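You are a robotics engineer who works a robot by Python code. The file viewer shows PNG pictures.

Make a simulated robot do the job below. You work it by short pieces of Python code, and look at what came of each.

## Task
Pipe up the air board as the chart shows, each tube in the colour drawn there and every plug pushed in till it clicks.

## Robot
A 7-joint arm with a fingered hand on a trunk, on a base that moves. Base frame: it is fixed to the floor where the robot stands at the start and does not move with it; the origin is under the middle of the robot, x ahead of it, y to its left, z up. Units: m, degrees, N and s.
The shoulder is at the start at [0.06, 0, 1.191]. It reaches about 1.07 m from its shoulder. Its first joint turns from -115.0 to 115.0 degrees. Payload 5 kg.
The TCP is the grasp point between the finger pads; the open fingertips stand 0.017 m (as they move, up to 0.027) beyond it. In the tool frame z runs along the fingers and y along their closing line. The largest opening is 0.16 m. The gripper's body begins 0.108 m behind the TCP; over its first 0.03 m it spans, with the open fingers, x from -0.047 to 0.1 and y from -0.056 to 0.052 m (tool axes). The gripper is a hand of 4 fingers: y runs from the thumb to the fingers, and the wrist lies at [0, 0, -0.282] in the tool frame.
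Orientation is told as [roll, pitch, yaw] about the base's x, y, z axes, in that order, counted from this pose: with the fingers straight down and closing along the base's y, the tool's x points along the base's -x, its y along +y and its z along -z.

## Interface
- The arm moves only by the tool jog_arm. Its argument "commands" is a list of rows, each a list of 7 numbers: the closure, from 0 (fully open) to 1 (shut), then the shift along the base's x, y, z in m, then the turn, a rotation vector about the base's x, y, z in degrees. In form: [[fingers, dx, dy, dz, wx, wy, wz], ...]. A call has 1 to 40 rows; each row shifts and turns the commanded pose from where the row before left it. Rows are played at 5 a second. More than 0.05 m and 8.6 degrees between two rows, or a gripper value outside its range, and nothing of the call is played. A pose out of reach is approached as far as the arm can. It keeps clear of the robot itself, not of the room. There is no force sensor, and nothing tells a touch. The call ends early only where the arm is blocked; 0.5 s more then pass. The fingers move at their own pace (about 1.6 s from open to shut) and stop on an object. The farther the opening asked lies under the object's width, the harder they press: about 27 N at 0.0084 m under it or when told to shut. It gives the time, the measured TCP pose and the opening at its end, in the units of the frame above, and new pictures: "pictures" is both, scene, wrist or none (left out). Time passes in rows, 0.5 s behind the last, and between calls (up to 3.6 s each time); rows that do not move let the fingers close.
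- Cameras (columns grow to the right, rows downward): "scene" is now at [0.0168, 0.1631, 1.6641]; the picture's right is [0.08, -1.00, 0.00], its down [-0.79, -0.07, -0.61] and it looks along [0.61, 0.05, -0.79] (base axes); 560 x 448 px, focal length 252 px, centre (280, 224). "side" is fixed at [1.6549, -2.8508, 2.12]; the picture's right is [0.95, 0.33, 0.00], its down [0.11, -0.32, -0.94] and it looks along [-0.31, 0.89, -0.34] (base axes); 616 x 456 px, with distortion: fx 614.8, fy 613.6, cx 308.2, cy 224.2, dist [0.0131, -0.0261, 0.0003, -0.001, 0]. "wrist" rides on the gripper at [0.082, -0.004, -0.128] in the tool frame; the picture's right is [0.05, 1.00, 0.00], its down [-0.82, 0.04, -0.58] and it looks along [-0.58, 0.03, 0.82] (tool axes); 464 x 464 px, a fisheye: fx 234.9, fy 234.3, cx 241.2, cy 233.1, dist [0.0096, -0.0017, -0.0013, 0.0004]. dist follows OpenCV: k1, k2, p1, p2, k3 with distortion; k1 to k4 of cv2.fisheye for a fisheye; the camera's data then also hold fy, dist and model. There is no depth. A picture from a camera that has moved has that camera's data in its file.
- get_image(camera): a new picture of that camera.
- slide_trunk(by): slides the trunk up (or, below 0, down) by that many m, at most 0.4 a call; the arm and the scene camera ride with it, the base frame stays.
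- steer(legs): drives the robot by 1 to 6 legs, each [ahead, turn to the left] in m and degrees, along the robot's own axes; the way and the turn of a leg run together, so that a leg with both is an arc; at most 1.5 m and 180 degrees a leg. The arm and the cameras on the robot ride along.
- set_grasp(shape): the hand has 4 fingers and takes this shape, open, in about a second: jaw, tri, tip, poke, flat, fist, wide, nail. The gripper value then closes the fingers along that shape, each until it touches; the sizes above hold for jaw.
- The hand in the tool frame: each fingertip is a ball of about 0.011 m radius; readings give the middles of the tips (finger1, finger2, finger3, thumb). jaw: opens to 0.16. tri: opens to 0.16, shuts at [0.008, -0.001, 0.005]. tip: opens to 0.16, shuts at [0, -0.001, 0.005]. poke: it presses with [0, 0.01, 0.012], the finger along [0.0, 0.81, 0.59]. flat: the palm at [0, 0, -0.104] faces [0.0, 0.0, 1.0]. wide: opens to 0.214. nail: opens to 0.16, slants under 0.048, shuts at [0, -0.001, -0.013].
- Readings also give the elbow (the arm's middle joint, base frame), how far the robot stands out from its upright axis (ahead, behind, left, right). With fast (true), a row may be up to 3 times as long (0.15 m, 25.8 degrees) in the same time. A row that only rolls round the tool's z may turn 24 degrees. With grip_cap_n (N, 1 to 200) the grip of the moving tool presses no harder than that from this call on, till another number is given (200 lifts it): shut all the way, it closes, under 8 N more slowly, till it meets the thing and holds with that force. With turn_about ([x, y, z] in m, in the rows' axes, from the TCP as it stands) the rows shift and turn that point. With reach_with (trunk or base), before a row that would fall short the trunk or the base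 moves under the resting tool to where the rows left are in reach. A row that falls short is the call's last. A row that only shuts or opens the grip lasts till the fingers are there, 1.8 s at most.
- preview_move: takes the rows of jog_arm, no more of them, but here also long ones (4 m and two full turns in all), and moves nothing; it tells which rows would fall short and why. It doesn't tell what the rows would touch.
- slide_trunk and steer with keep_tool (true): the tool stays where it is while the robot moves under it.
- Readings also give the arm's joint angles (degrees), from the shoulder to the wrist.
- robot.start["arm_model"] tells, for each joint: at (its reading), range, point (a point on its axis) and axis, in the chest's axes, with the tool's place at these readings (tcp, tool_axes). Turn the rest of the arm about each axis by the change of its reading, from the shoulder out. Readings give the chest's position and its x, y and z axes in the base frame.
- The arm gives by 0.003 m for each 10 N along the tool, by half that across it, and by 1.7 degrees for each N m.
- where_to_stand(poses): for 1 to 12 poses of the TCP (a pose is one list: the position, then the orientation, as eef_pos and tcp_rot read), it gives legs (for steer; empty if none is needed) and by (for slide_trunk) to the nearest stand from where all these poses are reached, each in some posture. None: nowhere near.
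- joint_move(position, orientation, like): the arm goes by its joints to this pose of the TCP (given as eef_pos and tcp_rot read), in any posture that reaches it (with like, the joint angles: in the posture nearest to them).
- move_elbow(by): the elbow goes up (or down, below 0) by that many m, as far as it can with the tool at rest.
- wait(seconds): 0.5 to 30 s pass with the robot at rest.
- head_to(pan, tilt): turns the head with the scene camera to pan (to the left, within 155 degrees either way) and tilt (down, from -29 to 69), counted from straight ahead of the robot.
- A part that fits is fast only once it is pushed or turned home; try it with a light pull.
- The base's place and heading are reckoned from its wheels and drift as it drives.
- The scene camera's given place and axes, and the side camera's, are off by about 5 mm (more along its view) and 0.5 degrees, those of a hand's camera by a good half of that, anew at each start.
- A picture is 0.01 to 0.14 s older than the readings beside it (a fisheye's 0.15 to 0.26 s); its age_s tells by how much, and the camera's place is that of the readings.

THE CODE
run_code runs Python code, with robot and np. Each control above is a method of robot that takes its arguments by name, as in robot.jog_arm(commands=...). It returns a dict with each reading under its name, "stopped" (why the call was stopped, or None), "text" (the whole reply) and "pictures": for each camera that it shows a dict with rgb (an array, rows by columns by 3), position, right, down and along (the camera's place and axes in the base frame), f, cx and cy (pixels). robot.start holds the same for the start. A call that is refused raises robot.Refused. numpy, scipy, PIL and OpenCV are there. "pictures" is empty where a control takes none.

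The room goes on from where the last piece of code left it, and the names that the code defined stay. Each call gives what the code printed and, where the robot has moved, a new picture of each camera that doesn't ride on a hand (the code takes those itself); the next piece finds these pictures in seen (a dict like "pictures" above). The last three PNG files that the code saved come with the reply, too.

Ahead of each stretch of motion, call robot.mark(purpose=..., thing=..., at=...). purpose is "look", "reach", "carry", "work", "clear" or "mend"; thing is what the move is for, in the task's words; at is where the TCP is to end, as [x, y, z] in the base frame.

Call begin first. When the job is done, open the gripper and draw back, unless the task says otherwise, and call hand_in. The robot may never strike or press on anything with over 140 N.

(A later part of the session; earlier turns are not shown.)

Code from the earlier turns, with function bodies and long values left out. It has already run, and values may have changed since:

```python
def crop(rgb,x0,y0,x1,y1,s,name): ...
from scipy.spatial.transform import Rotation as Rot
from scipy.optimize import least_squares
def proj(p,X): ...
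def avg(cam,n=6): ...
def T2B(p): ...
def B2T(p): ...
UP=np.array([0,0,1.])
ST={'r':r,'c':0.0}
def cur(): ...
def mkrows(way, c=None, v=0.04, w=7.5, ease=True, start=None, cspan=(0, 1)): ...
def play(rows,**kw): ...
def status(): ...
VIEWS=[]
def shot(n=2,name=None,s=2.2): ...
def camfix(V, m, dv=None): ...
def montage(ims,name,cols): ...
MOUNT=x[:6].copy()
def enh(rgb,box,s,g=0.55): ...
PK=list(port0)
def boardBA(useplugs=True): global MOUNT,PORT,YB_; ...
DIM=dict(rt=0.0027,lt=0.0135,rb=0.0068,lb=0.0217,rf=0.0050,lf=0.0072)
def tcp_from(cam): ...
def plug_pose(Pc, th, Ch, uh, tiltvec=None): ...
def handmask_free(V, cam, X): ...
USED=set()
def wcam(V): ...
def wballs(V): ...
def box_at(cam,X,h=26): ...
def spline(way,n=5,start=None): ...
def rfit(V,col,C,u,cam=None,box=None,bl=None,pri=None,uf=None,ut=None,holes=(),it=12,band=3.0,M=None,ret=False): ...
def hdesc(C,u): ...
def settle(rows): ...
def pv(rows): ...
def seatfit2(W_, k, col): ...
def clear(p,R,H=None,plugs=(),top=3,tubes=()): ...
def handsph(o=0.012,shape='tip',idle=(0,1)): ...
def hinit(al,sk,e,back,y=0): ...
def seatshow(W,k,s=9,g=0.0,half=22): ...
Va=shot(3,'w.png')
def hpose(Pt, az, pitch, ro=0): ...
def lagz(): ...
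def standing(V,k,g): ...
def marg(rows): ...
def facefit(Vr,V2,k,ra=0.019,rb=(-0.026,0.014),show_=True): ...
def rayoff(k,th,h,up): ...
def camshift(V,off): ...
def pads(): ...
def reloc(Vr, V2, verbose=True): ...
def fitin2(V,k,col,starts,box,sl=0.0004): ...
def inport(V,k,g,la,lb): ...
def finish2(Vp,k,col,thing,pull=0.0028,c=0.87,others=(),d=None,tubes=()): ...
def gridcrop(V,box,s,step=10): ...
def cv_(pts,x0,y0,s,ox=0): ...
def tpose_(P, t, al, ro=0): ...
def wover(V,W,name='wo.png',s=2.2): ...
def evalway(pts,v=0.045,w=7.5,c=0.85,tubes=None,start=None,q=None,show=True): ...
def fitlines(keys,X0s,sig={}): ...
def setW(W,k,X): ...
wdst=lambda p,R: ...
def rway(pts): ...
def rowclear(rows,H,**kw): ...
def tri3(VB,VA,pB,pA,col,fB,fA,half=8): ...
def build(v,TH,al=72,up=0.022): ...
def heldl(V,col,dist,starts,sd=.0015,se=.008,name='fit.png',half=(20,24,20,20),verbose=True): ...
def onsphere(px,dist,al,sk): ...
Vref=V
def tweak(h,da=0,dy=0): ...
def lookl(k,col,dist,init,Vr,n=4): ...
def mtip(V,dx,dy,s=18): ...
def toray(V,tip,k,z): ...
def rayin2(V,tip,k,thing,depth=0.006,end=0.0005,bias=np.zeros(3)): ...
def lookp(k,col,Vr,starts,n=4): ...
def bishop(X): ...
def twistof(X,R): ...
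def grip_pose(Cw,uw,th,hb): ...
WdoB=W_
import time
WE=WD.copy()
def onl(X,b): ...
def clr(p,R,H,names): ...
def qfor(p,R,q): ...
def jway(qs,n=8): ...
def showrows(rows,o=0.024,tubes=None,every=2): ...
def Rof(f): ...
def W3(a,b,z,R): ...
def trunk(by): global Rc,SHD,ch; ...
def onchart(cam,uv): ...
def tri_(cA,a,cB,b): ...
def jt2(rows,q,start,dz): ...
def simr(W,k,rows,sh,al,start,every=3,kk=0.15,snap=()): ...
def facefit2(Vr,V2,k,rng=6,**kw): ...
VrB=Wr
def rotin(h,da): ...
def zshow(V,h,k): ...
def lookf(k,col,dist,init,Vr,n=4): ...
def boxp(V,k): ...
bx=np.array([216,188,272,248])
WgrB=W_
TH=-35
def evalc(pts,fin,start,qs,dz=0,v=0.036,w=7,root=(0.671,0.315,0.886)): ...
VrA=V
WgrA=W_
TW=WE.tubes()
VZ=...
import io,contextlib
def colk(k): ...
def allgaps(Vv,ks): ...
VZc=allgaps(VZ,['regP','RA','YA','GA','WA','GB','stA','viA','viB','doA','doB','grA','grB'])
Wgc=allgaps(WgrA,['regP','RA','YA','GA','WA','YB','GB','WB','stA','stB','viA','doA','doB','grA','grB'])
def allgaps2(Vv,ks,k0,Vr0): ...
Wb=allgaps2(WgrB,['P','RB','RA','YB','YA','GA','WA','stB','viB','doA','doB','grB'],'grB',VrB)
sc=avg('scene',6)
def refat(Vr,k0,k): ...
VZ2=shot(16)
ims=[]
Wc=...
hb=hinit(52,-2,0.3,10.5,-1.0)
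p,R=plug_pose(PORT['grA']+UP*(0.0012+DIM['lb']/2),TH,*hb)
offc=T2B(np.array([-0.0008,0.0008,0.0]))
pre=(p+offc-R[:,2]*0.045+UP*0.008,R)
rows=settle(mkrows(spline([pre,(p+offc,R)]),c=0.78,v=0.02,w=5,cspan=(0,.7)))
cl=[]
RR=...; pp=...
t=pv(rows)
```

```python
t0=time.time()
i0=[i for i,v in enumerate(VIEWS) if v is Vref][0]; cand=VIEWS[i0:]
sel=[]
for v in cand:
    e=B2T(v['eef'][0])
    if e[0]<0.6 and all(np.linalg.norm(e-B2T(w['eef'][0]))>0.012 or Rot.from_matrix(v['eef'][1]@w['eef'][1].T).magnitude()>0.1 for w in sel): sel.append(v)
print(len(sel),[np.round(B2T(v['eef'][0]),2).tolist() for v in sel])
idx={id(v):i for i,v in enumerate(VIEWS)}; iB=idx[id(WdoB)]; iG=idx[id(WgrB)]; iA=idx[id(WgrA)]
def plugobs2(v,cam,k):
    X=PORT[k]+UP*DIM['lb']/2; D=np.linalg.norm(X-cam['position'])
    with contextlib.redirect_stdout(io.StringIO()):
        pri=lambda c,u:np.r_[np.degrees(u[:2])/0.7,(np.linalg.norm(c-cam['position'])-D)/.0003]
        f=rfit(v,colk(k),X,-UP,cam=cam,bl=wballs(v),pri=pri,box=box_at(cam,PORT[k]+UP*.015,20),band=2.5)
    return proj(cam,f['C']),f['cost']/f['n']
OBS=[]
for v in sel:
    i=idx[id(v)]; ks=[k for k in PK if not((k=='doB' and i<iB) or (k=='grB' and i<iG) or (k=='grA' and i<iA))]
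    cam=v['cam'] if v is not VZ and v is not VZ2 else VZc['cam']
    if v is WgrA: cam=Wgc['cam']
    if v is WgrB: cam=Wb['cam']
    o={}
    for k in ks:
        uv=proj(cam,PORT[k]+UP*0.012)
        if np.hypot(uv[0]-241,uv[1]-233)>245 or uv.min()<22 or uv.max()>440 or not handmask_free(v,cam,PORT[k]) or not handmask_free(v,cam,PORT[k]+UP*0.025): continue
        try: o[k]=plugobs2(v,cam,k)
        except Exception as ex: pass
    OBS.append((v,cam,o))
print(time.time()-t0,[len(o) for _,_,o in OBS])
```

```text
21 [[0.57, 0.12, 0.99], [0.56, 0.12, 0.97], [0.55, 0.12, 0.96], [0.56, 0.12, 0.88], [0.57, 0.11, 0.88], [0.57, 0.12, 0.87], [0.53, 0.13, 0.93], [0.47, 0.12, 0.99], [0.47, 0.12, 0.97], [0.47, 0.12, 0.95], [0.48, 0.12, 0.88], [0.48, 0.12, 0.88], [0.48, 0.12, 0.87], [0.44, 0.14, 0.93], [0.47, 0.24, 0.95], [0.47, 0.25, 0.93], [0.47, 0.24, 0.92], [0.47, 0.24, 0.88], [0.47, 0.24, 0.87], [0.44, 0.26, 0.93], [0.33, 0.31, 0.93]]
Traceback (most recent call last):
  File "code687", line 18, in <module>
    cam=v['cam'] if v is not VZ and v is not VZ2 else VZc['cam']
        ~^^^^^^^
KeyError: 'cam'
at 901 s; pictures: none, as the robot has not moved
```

```python
t0=time.time(); OBS=[]
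sel=[v for v in sel if 'cam' in v]+[VZ2,WgrA,WgrB]
for v in sel:
    i=idx[id(v)]; ks=[k for k in PK if not((k=='doB' and i<iB) or (k=='grB' and i<iG) or (k=='grA' and i<iA))]
    cam=VZc['cam'] if v is VZ2 else Wgc['cam'] if v is WgrA else Wb['cam'] if v is WgrB else v['cam']
    o={}
    for k in ks:
        uv=proj(cam,PORT[k]+UP*0.012)
        if np.hypot(uv[0]-241,uv[1]-233)>245 or uv.min()<22 or uv.max()>440 or not handmask_free(v,cam,PORT[k]) or not handmask_free(v,cam,PORT[k]+UP*0.025): continue
        try: o[k]=plugobs2(v,cam,k)
        except Exception as ex: pass
    OBS.append((v,cam,o))
print(time.time()-t0,[len(o) for _,_,o in OBS])
def camd(cam,y):
    c=dict(cam); Q=Rot.from_rotvec(np.radians(y[3:])).as_matrix(); c['position']=cam['position']+y[:3]*1e-3
    for k_ in ('right','down','along'): c[k_]=Q@cam[k_]
    return c
use=[(v,c,o) for v,c,o in OBS if len(o)>=4]; nk=len(PK)
def res(x,ret=False):
    G=x[:3*nk].reshape(nk,3); Y=x[3*nk:].reshape(-1,6); r=[]; E={k:[] for k in PK}
    for (v,c,o),y in zip(use,Y):
        cm=camd(c,y); ks=list(o); X=np.array([PORT[k]+UP*DIM['lb']/2+G[PK.index(k)]*1e-3 for k in ks]); e=(proj(cm,X)-np.array([o[k][0] for k in ks]))
        for k,e_ in zip(ks,e): E[k].append(np.linalg.norm(e_))
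        e=e.ravel()/0.35; r.append(e/(1+(e/1.5)**2)**.35); r.append(y/[2.5,2.5,2.5,.5,.5,.5])
    r.append((G/[.4,.4,1.0]).ravel()); return E if ret else np.concatenate(r)
PK=list(PK); s=least_squares(res,np.zeros(3*nk+6*len(use))); G=s.x[:3*nk].reshape(nk,3); cov=np.linalg.inv(s.jac.T@s.jac); E=res(s.x,True)
for i,k in enumerate(PK): print(k,'gap %.2f +- %.2f'%(G[i,2],np.sqrt(cov[3*i+2,3*i+2])),'xy',np.round(G[i,:2],1),'n',len(E[k]),'med err %.2f'%np.median(E[k]))
```

```text
194.45876264572144 [6, 9, 10, 8, 8, 9, 13, 8, 8, 6, 8, 8, 11, 12, 12, 13, 13, 15, 18, 17, 13]
regP gap 0.05 +- 0.52 xy [ 0.1 -0.1] n 4 med err 0.10
P gap -0.27 +- 0.39 xy [ 0.1 -0.1] n 13 med err 0.21
RB gap -0.45 +- 0.37 xy [-0.  -0.1] n 18 med err 0.23
RA gap 0.43 +- 0.34 xy [0.2 0. ] n 18 med err 0.19
YB gap 0.08 +- 0.36 xy [ 0.3 -0.3] n 20 med err 0.32
YA gap 0.27 +- 0.33 xy [ 0.4 -0.1] n 19 med err 0.12
GB gap -0.38 +- 0.36 xy [ 0.1 -0.1] n 21 med err 0.22
GA gap -0.18 +- 0.34 xy [-0.3 -0.1] n 18 med err 0.16
WB gap -0.22 +- 0.39 xy [-0.2  0.5] n 20 med err 0.22
WA gap -0.22 +- 0.37 xy [-0.2  0.2] n 19 med err 0.18
stA gap -0.50 +- 0.59 xy [ 0.1 -0.2] n 2 med err 0.16
stB gap -0.01 +- 0.41 xy [-0.6  0.4] n 12 med err 0.08
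viA gap -0.00 +- 0.62 xy [-0.3  0.2] n 3 med err 0.08
viB gap -0.07 +- 0.54 xy [ 0.  -0.2] n 3 med err 0.12
doA gap -0.42 +- 0.38 xy [-0.2 -0.5] n 12 med err 0.12
doB gap -0.10 +- 0.45 xy [0.1 0.1] n 13 med err 0.10
grA gap 0.55 +- 0.62 xy [0.2 0.2] n 2 med err 0.22
grB gap -0.15 +- 0.54 xy [0.2 0.3] n 8 med err 0.17
at 901 s; pictures: none, as the robot has not moved
```

```python
thing="blue tube's plug at GRIPPER A"
robot.mark(purpose='mend',thing=thing,at=[float(x) for x in p])
play(rows); status(); print(pads())
robot.get_image(camera='wrist'); V2=shot(8,'w.png'); V2['cam']=wcam(V2); V2['h']=standing(V2,'grA',0.001); facefit2(VrA,V2,'grA')
seatfit2(V2,'grA','b'); print(hdesc(*standing(V2,'grA',0.001)))
f=fitin2(V2,'grA','b',[(0.001,0,0)],bx,sl=0.0002); Vbefore=V2
```

```text
t 904.1 tcp [0.3429 0.4058 0.8725] T [0.4742 0.2396 0.8725] rot [3.3, 51.9, 172.1] open 0.0355 | meas-cmd mm [ 2.7 -0.8  0.1] deg [-0.03  0.06 -0.06] q [-53.7, 76.0, 18.0, 110.0, 114.3, -81.9, 117.7]
(np.float64(56.6), [[-0.0004, 0.0269, 0.007], [-0.0003, -0.0296, 0.0039]])
coarse [0.86 2.25 0.  ]
face shift (a,b) mm [0.1  0.15] gain 0.94 rms 2.20 n 3712
grA gap 0.7 lean [1.3 0.2] cost 533
alpha 52.0 skew -2.0 e 0.4 back 10.3 y -1.8 tip [-27.   -3.5  25.6]
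gap 0.0 lean(a,b) [-3.  0.] alpha 54.5 skew -0.4 e 1.3 back 11.2 y -2.2 tip [-28.2  -3.   25.7] cost 631
at 904 s; pictures: scene, side, w.png, face.png, fit.png
```

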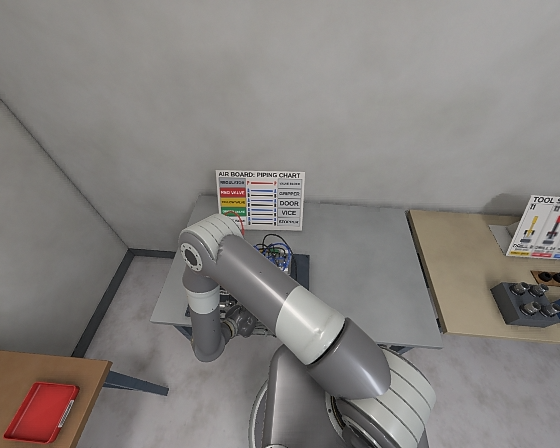

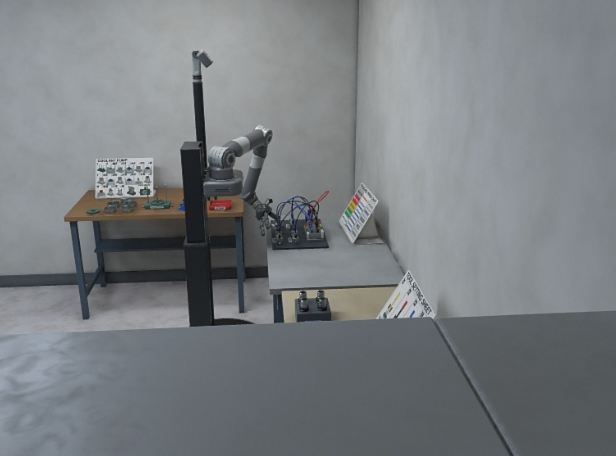

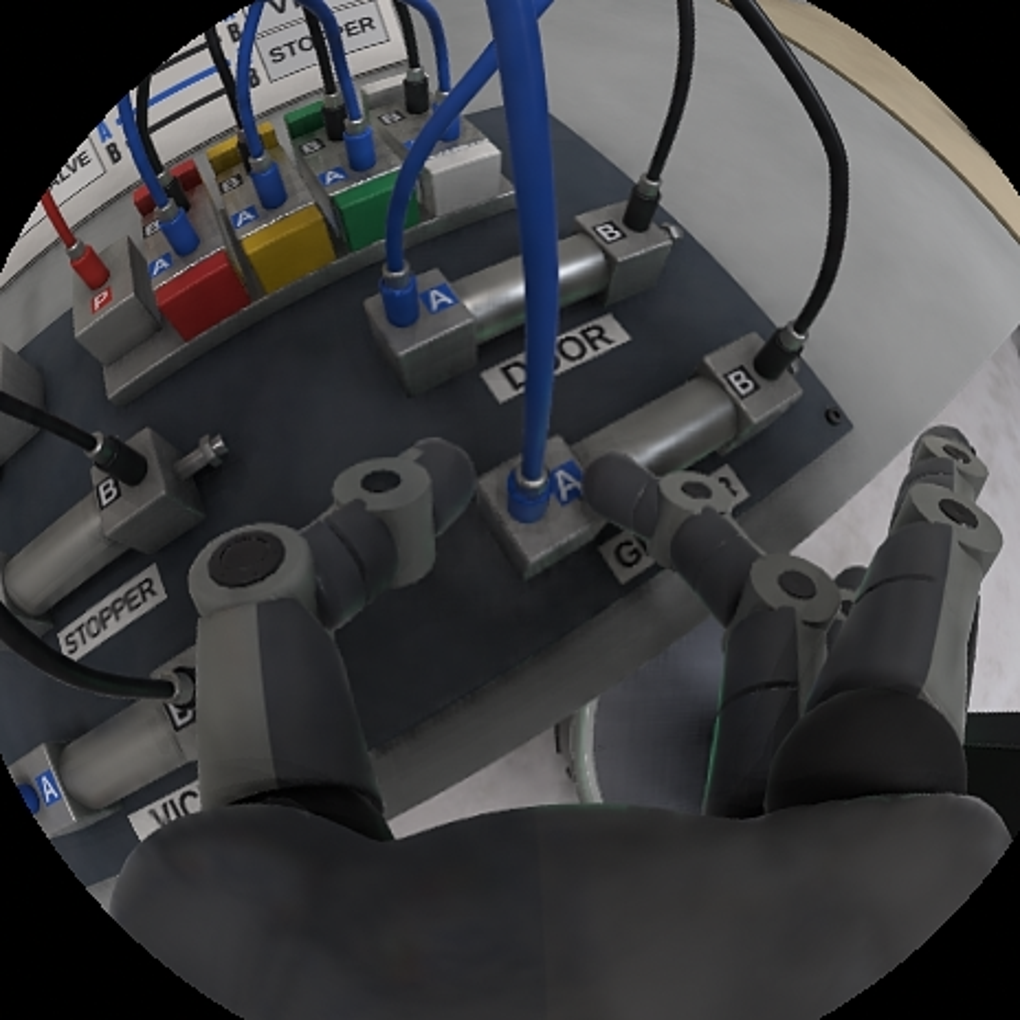

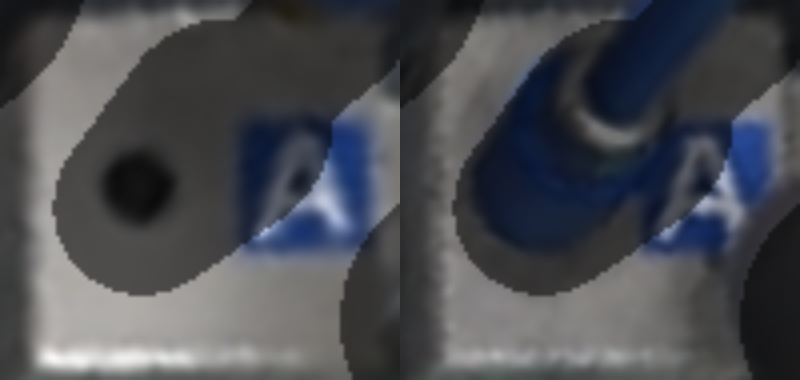

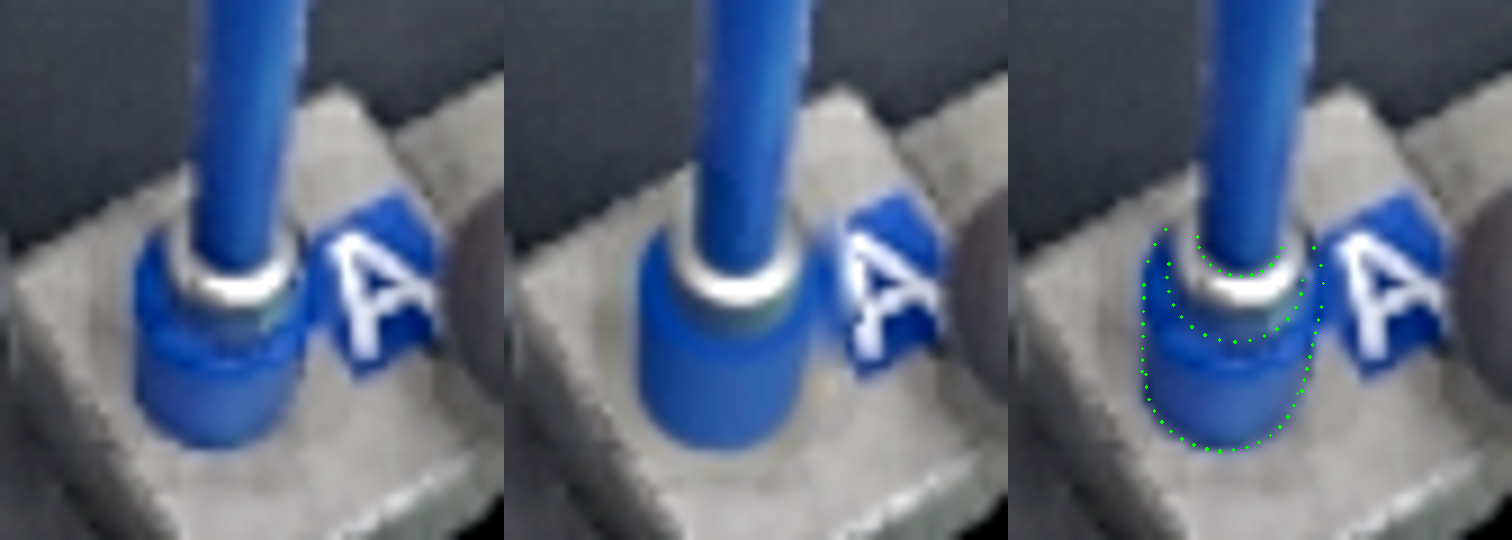

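```python
play([[0.84,0,0,-0.0012,0,0,0],[0.87,0,0,0,0,0,0],[1,0,0,0,0,0,0]],grip_cap_n=200); status(); print(pads())
robot.get_image(camera='wrist'); V=shot(3); reloc(Vbefore,V); ST['l0']=cur()[0][2]-ST['cmd'][0][2]; z_s=cur()[0][2]; print('l0',ST['l0'],'pinch height',(tcp_from(V['cam'])[0]+tcp_from(V['cam'])[1]@((V['tips'][1]+V['tips'][3])/2)-PORT['grA'])[2])
robot.mark(purpose='mend',thing=thing,at=[float(x) for x in cur()[0]-UP*0.001])
play([[1,0,0,-0.002,0,0,0]]*3); status(); print('down %.1f'%((z_s-cur()[0][2])*1e3),'lag %.1f'%lagz(),pads())
robot.get_image(camera='wrist'); V3=shot(3); reloc(V,V3); print('vis',np.round(B2T(tcp_from(V3['cam'])[0]-tcp_from(V['cam'])[0])*1e3,1))
montage([enh(v['rgb'],bx,9,.6) for v in (Vbefore,V,V3)],'m.png',3)
```

```text
t 907.0 tcp [0.3433 0.4069 0.8723] T [0.475  0.2404 0.8723] rot [3.4, 51.8, 172.1] open 0.0093 | meas-cmd mm [3.1 0.3 1.1] deg [-0.07  0.17 -0.14] q [-53.7, 76.1, 18.0, 109.9, 114.2, -81.8, 117.6]
(np.float64(29.7), [[0.0003, 0.0128, 0.0061], [-0.0001, -0.0167, 0.0027]])
reloc n 141 inliers 128 median 0.12 dv [-3.34 -1.02 -0.17 -0.05 -0.02  0.04]
l0 0.0010577201122291546 pinch height 0.02050107806230206
t 907.8 tcp [0.3428 0.4053 0.8702] T [0.4739 0.2391 0.8702] rot [3.3, 52.0, 172.1] open 0.0093 | meas-cmd mm [ 2.6 -1.3  5. ] deg [-0.04 -0.04 -0.06] q [-53.9, 76.4, 17.8, 109.5, 114.3, -81.9, 117.6]
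down 2.1 lag 3.9 (np.float64(29.7), [[0.0003, 0.0128, 0.0061], [-0.0001, -0.0167, 0.0027]])
reloc n 149 inliers 142 median 0.12 dv [-1.87  0.66  1.46  0.03  0.03 -0.05]
vis [ 0.2 -0.1 -0.5]
at 908 s; pictures: scene, side, m.png
```

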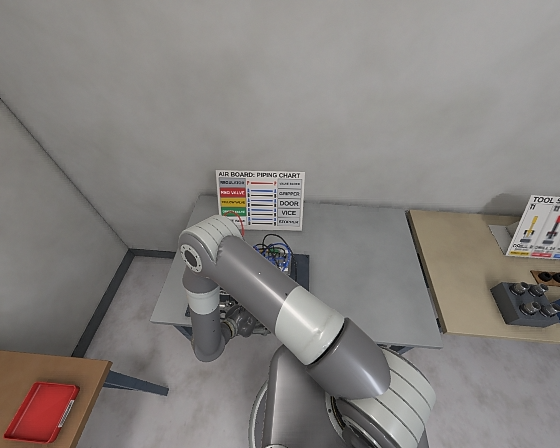

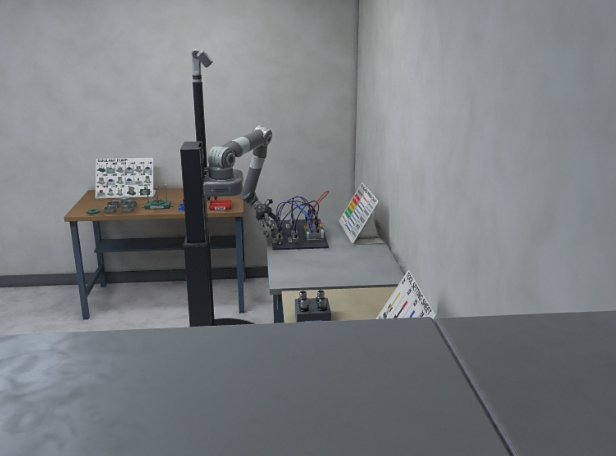

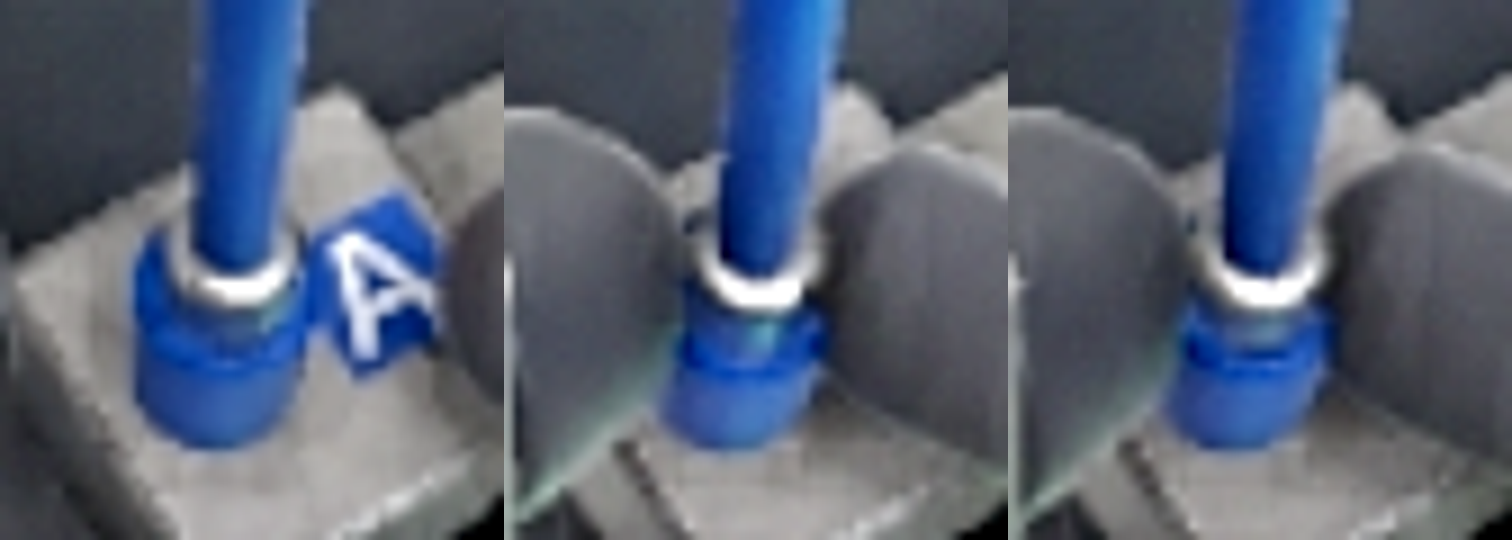

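```python
play([[1,0,0,-0.0015,0,0,0]]*2); status(); print('down %.1f'%((z_s-cur()[0][2])*1e3),'lag %.1f'%lagz(),pads())
robot.get_image(camera='wrist'); Vp=shot(3); reloc(V3,Vp); print('vis',np.round(B2T(tcp_from(Vp['cam'])[0]-tcp_from(V['cam'])[0])*1e3,1))
montage([enh(v['rgb'],bx,9,.6) for v in (V,V3,Vp)],'m.png',3)
```

```text
t 908.4 tcp [0.3434 0.4061 0.8684] T [0.4748 0.2396 0.8684] rot [3.3, 52.2, 172.1] open 0.0095 | meas-cmd mm [ 3.2 -0.5  6.2] deg [-0.07 -0.24 -0.06] q [-54.1, 76.7, 17.7, 109.2, 114.3, -82.0, 117.6]
down 3.9 lag 5.1 (np.float64(29.7), [[0.0003, 0.0128, 0.0061], [-0.0001, -0.0167, 0.0027]])
reloc n 148 inliers 136 median 0.12 dv [-1.74 -0.7   1.39  0.12  0.03 -0.04]
vis [-0.   0.1 -1.9]
at 908 s; pictures: scene, side, m.png
```

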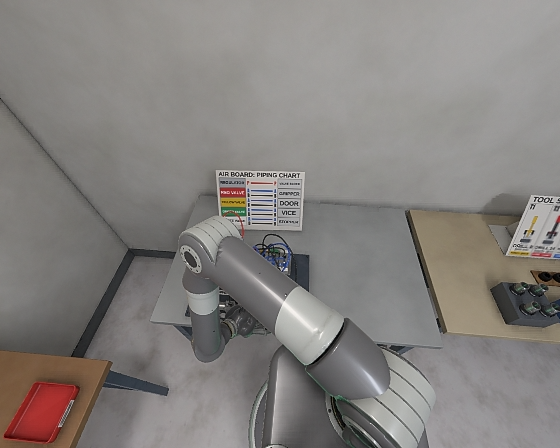

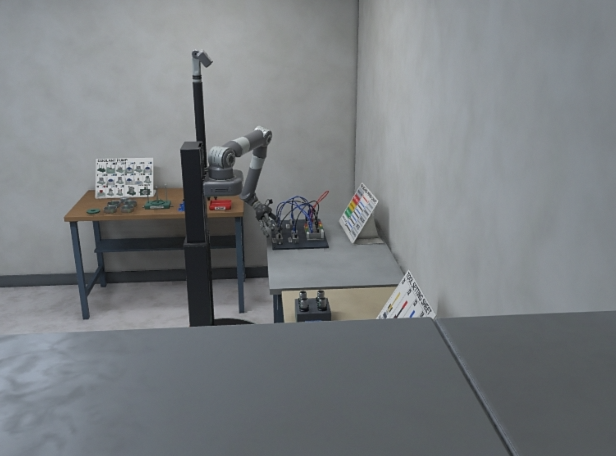

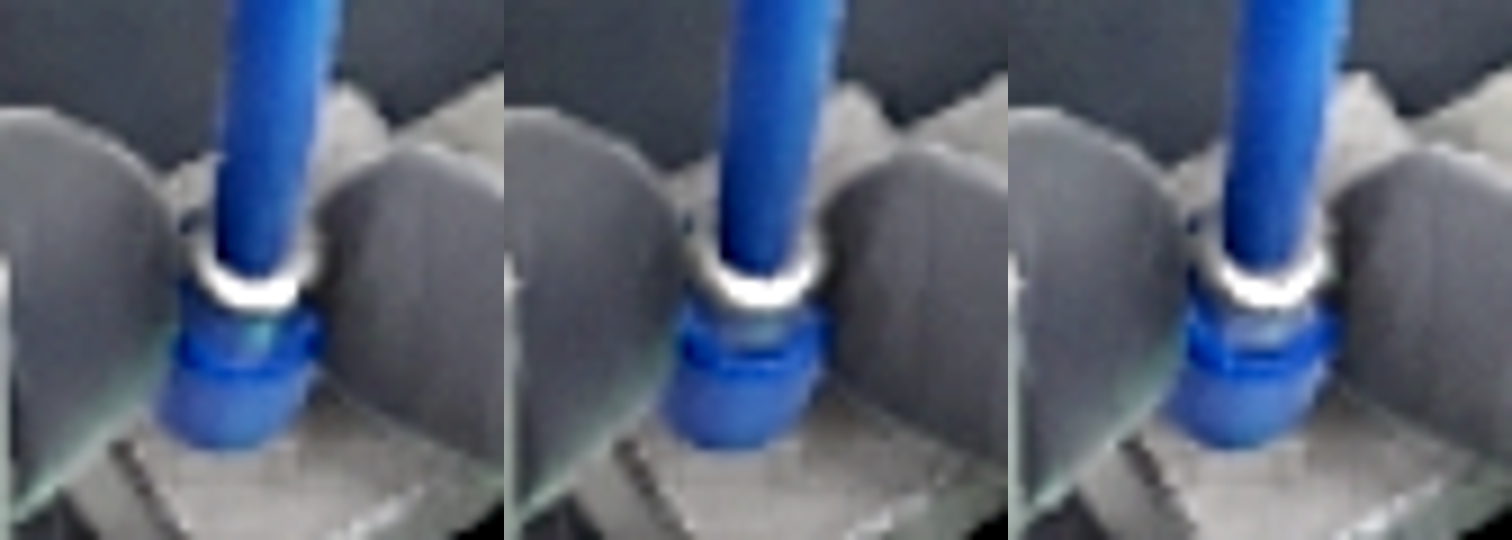

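```python
V4=Vp; play([[1,0,0,-0.0015,0,0,0]]); status(); print('down %.1f'%((z_s-cur()[0][2])*1e3),'lag %.1f'%lagz(),pads())
robot.get_image(camera='wrist'); Vp=shot(3); reloc(V4,Vp); print('vis',np.round(B2T(tcp_from(Vp['cam'])[0]-tcp_from(V['cam'])[0])*1e3,1))
montage([enh(v['rgb'],bx,9,.6) for v in (V,V4,Vp)],'m.png',3)
```

```text
t 908.7 tcp [0.3433 0.4061 0.8681] T [0.4747 0.2397 0.8681] rot [3.2, 52.3, 172.1] open 0.0096 | meas-cmd mm [ 3.1 -0.5  7.4] deg [-0.02 -0.35  0.02] q [-54.2, 76.8, 17.6, 109.1, 114.4, -82.1, 117.7]
down 4.2 lag 6.3 (np.float64(29.7), [[0.0003, 0.0128, 0.0061], [-0.0001, -0.0167, 0.0027]])
reloc n 153 inliers 149 median 0.07 dv [-1.24 -0.37  1.24  0.1  -0.   -0.07]
vis [ 0.5  0.1 -2.3]
at 909 s; pictures: scene, side, m.png
```

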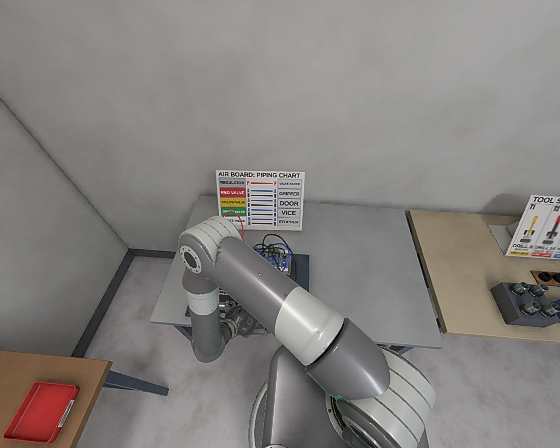

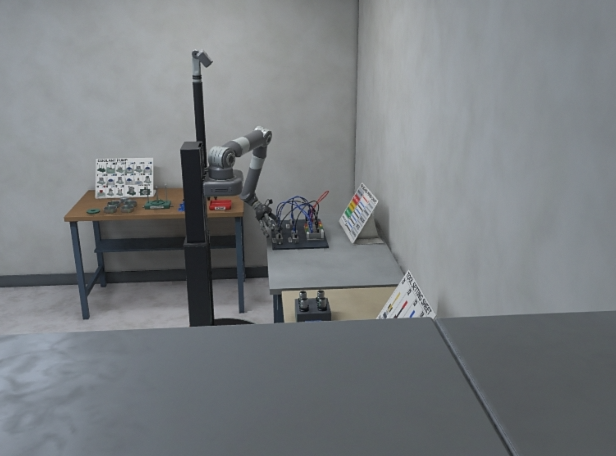

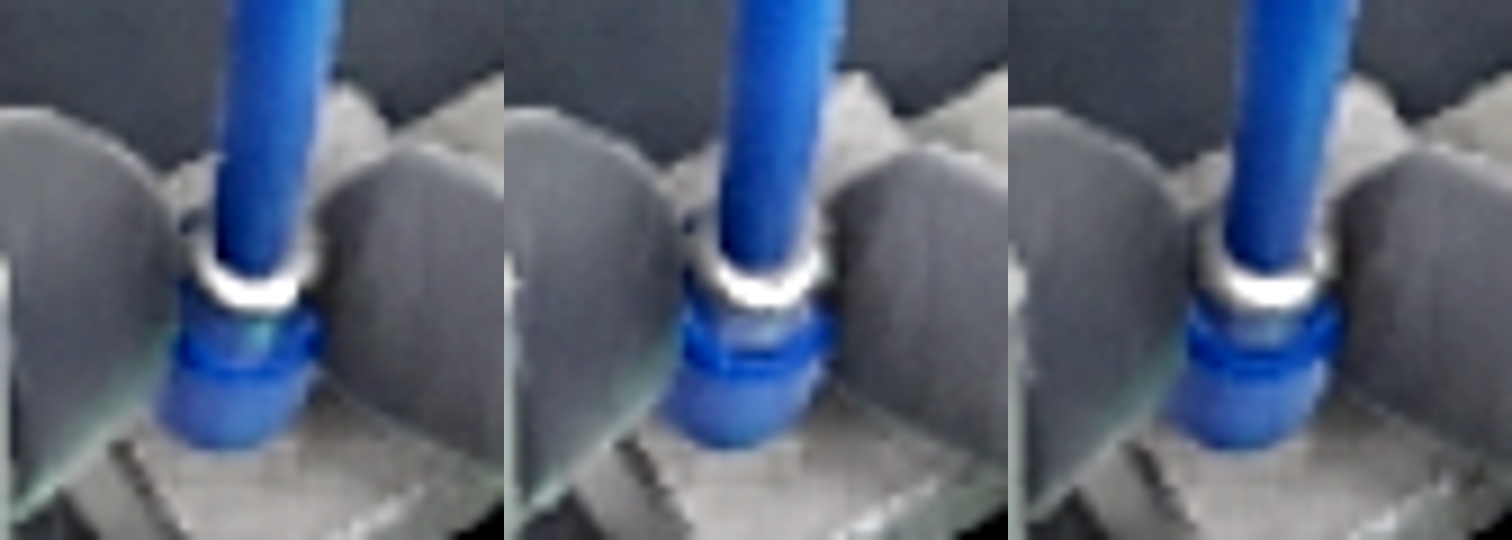

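```python
play([[1,0,0,0.0027,0,0,0]]*3); robot.get_image(camera='wrist'); V6=shot(3); reloc(Vp,V6); print('unloaded: vis',np.round(B2T(tcp_from(V6['cam'])[0]-tcp_from(V['cam'])[0])*1e3,1),'enc %.1f'%((cur()[0][2]-z_s)*1e3))
play([[1,0,0,0.0015,0,0,0]]); robot.get_image(camera='wrist'); V7=shot(3); reloc(V6,V7); print('pulled: vis',np.round(B2T(tcp_from(V7['cam'])[0]-tcp_from(V['cam'])[0])*1e3,1),'enc %.1f'%((cur()[0][2]-z_s)*1e3))
montage([enh(v['rgb'],bx,8,.6) for v in (V,Vp,V6,V7)],'m.png',4)
```

```text
reloc n 151 inliers 150 median 0.10 dv [-2.4  -0.24 -1.11 -0.09  0.02  0.  ]
unloaded: vis [ 0.5  0.1 -1.7] enc -3.6
reloc n 153 inliers 144 median 0.09 dv [-1.12  0.13  0.1  -0.    0.06  0.04]
pulled: vis [ 0.3  0.1 -1.2] enc -3.2
at 910 s; pictures: scene, side, m.png
```

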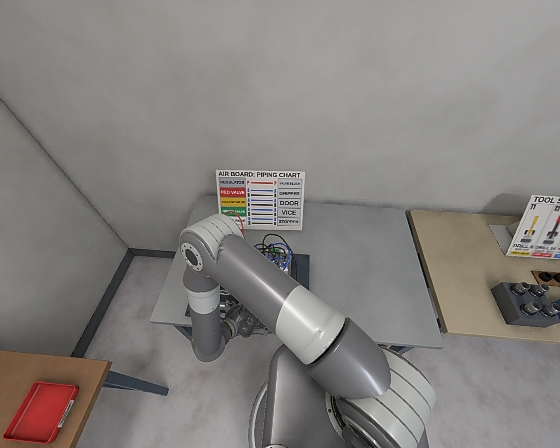

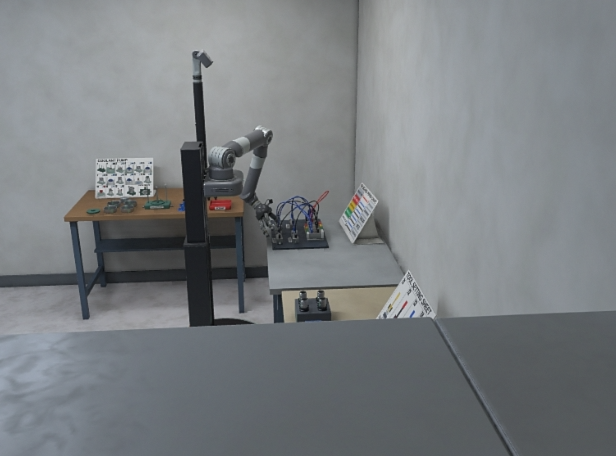

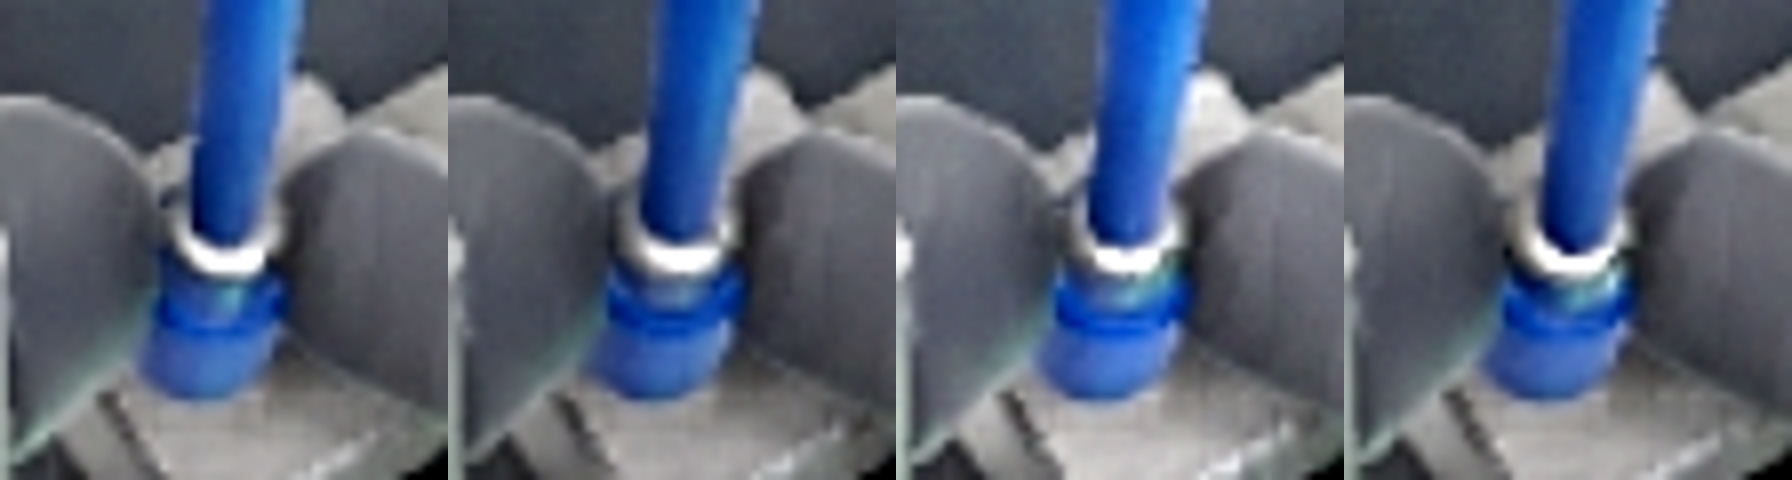

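```python
robot.mark(purpose='clear',thing=thing,at=[float(x) for x in E[0]])
play([[0.9,0,0,-0.0005,0,0,0],[0.78,0,0,0,0,0,0]]); robot.get_image(camera='wrist'); Va=shot(8); Va['cam']=wcam(Va); Va['h']=standing(Va,'grA',0.0); facefit2(VrA,Va,'grA',show_=False); seatfit2(Va,'grA','b'); seatfit2(Vbefore,'grA','b')
montage([seatshow(Vbefore,'grA',s=12,half=22),seatshow(Va,'grA',s=12,half=22)],'seat.png',2)
```

```text
Traceback (most recent call last):
  File "code694", line 1, in <module>
    robot.mark(purpose='clear',thing=thing,at=[float(x) for x in E[0]])
                                                                 ~^^^
KeyError: 0
at 910 s; pictures: none, as the robot has not moved
```

```python
EZ=hpose(np.array([0.33,0.31,0.93]),158,161,0)
robot.mark(purpose='clear',thing=thing,at=[float(x) for x in EZ[0]])
play([[0.9,0,0,-0.0005,0,0,0],[0.78,0,0,0,0,0,0]]); robot.get_image(camera='wrist'); Va=shot(8); Va['cam']=wcam(Va); Va['h']=standing(Va,'grA',0.0); facefit2(VrA,Va,'grA',show_=False); seatfit2(Va,'grA','b'); seatfit2(Vbefore,'grA','b')
montage([seatshow(Vbefore,'grA',s=12,half=22),seatshow(Va,'grA',s=12,half=22)],'seat.png',2)
```

```text
coarse [ 0.86  1.5  -1.5 ]
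face shift (a,b) mm [-0.55  0.37] gain 0.87 rms 2.05 n 3639
grA gap -0.2 lean [ 1.  -0.8] cost 629
grA gap 0.7 lean [1.3 0.2] cost 533
at 913 s; pictures: scene, side, seat.png
```

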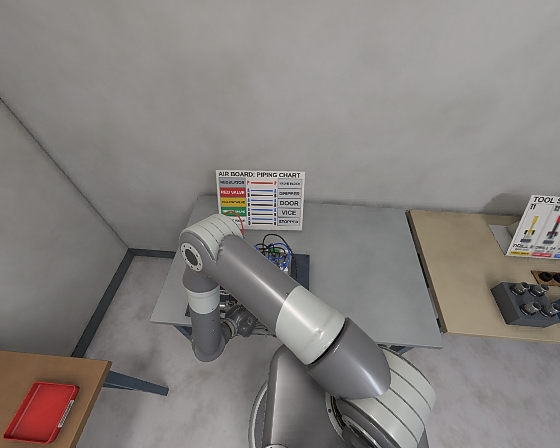

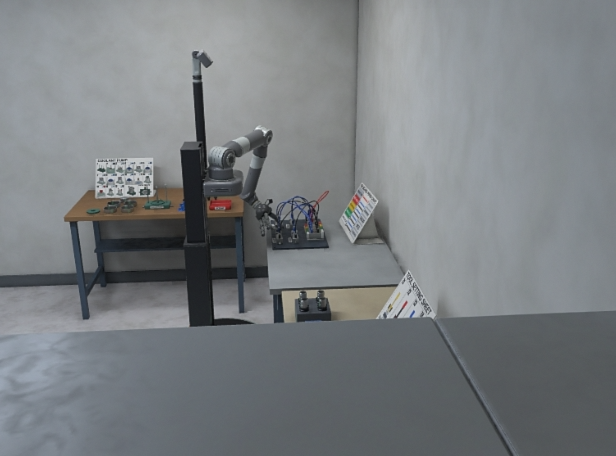

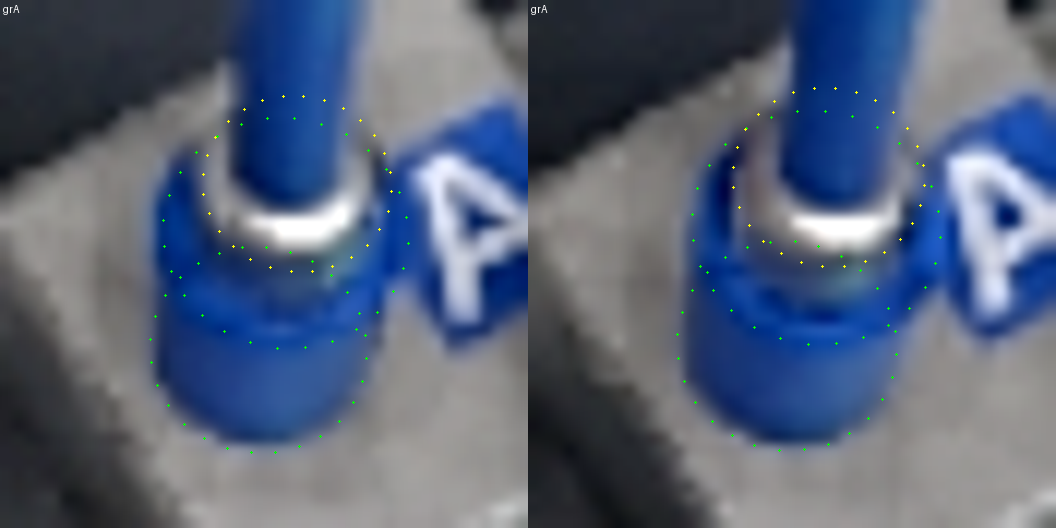

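```python
USED.add('grA'); p,R=ST['cmd']; pre=(p-R[:,2]*0.045+UP*0.008,R)
rows=settle(mkrows(spline([pre,EZ]),c=0.0,v=0.02,w=5,cspan=(.25,1)))
pp,RR=ST['cmd']; cl=[]
for row in rows:
    pp=pp+row[1:4]; RR=Rot.from_rotvec(np.radians(row[4:7])).as_matrix()@RR; cl.append(clear(pp,RR,handsph(0.16*(1-row[0])),top=1,plugs=USED,tubes=TW)[0])
t=pv(rows); print(min(cl),t)
if t.startswith('every') and min(cl)[0]>5:
    play(rows); status(); robot.get_image(camera='wrist'); VY=shot(16,'w.png'); reloc(VZc,VY)
    for k in ('grA','doA','viA','stA'):
        Wc=dict(VY); Wc['h']=standing(Wc,k,0); camshift(Wc,facefit(refat(VrA,'grA',k),Wc,k,show_=False)); seatfit2(Wc,k,'b')
    for k in ('grB','doB','viB'):
        Wc=dict(VY); Wc['h']=standing(Wc,k,0); camshift(Wc,facefit(refat(VrB,'grB',k),Wc,k,show_=False)); seatfit2(Wc,k,'k')
```

```text
(10.9, 'plug grA', 'th0') every row is in reach
t 915.6 tcp [0.1793 0.4131 0.933 ] T [0.3265 0.3102 0.933 ] rot [-0.3, 70.7, -179.4] open 0.1586 | meas-cmd mm [ 1.4 -0.1  1.4] deg [ 0.09  0.3  -0.12] q [-85.4, 79.4, 17.1, 101.6, 142.4, -104.3, 129.4]
reloc n 30 inliers 27 median 0.12 dv [-2.44 -0.    0.51 -0.01  0.12 -0.05]
face shift (a,b) mm [-0.41  0.25] gain 1.04 rms 2.99 n 4396
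grA gap 0.3 lean [ 0.4 -0.5] cost 499
face shift (a,b) mm [-0.38  0.28] gain 1.16 rms 3.55 n 4382
doA gap 0.3 lean [-1.9 -0.4] cost 312
face shift (a,b) mm [0.05 1.31] gain 1.13 rms 2.70 n 3321
viA gap -0.2 lean [ 0.1 -0.5] cost 352
face shift (a,b) mm [0.15 0.15] gain 1.00 rms 3.18 n 4319
stA gap -0.2 lean [-0.3 -0.6] cost 443
face shift (a,b) mm [-0.36  0.89] gain 1.08 rms 5.25 n 4745
grB gap 0.0 lean [ 0.8 -0.7] cost 394
face shift (a,b) mm [-1.16  1.14] gain 1.23 rms 5.62 n 4761
doB gap 1.0 lean [-0.2 -0.5] cost 432
face shift (a,b) mm [-0.6   0.03] gain 0.83 rms 5.11 n 4960
viB gap 0.5 lean [ 1.1 -1.3] cost 381
at 916 s; pictures: scene, side, w.png
```

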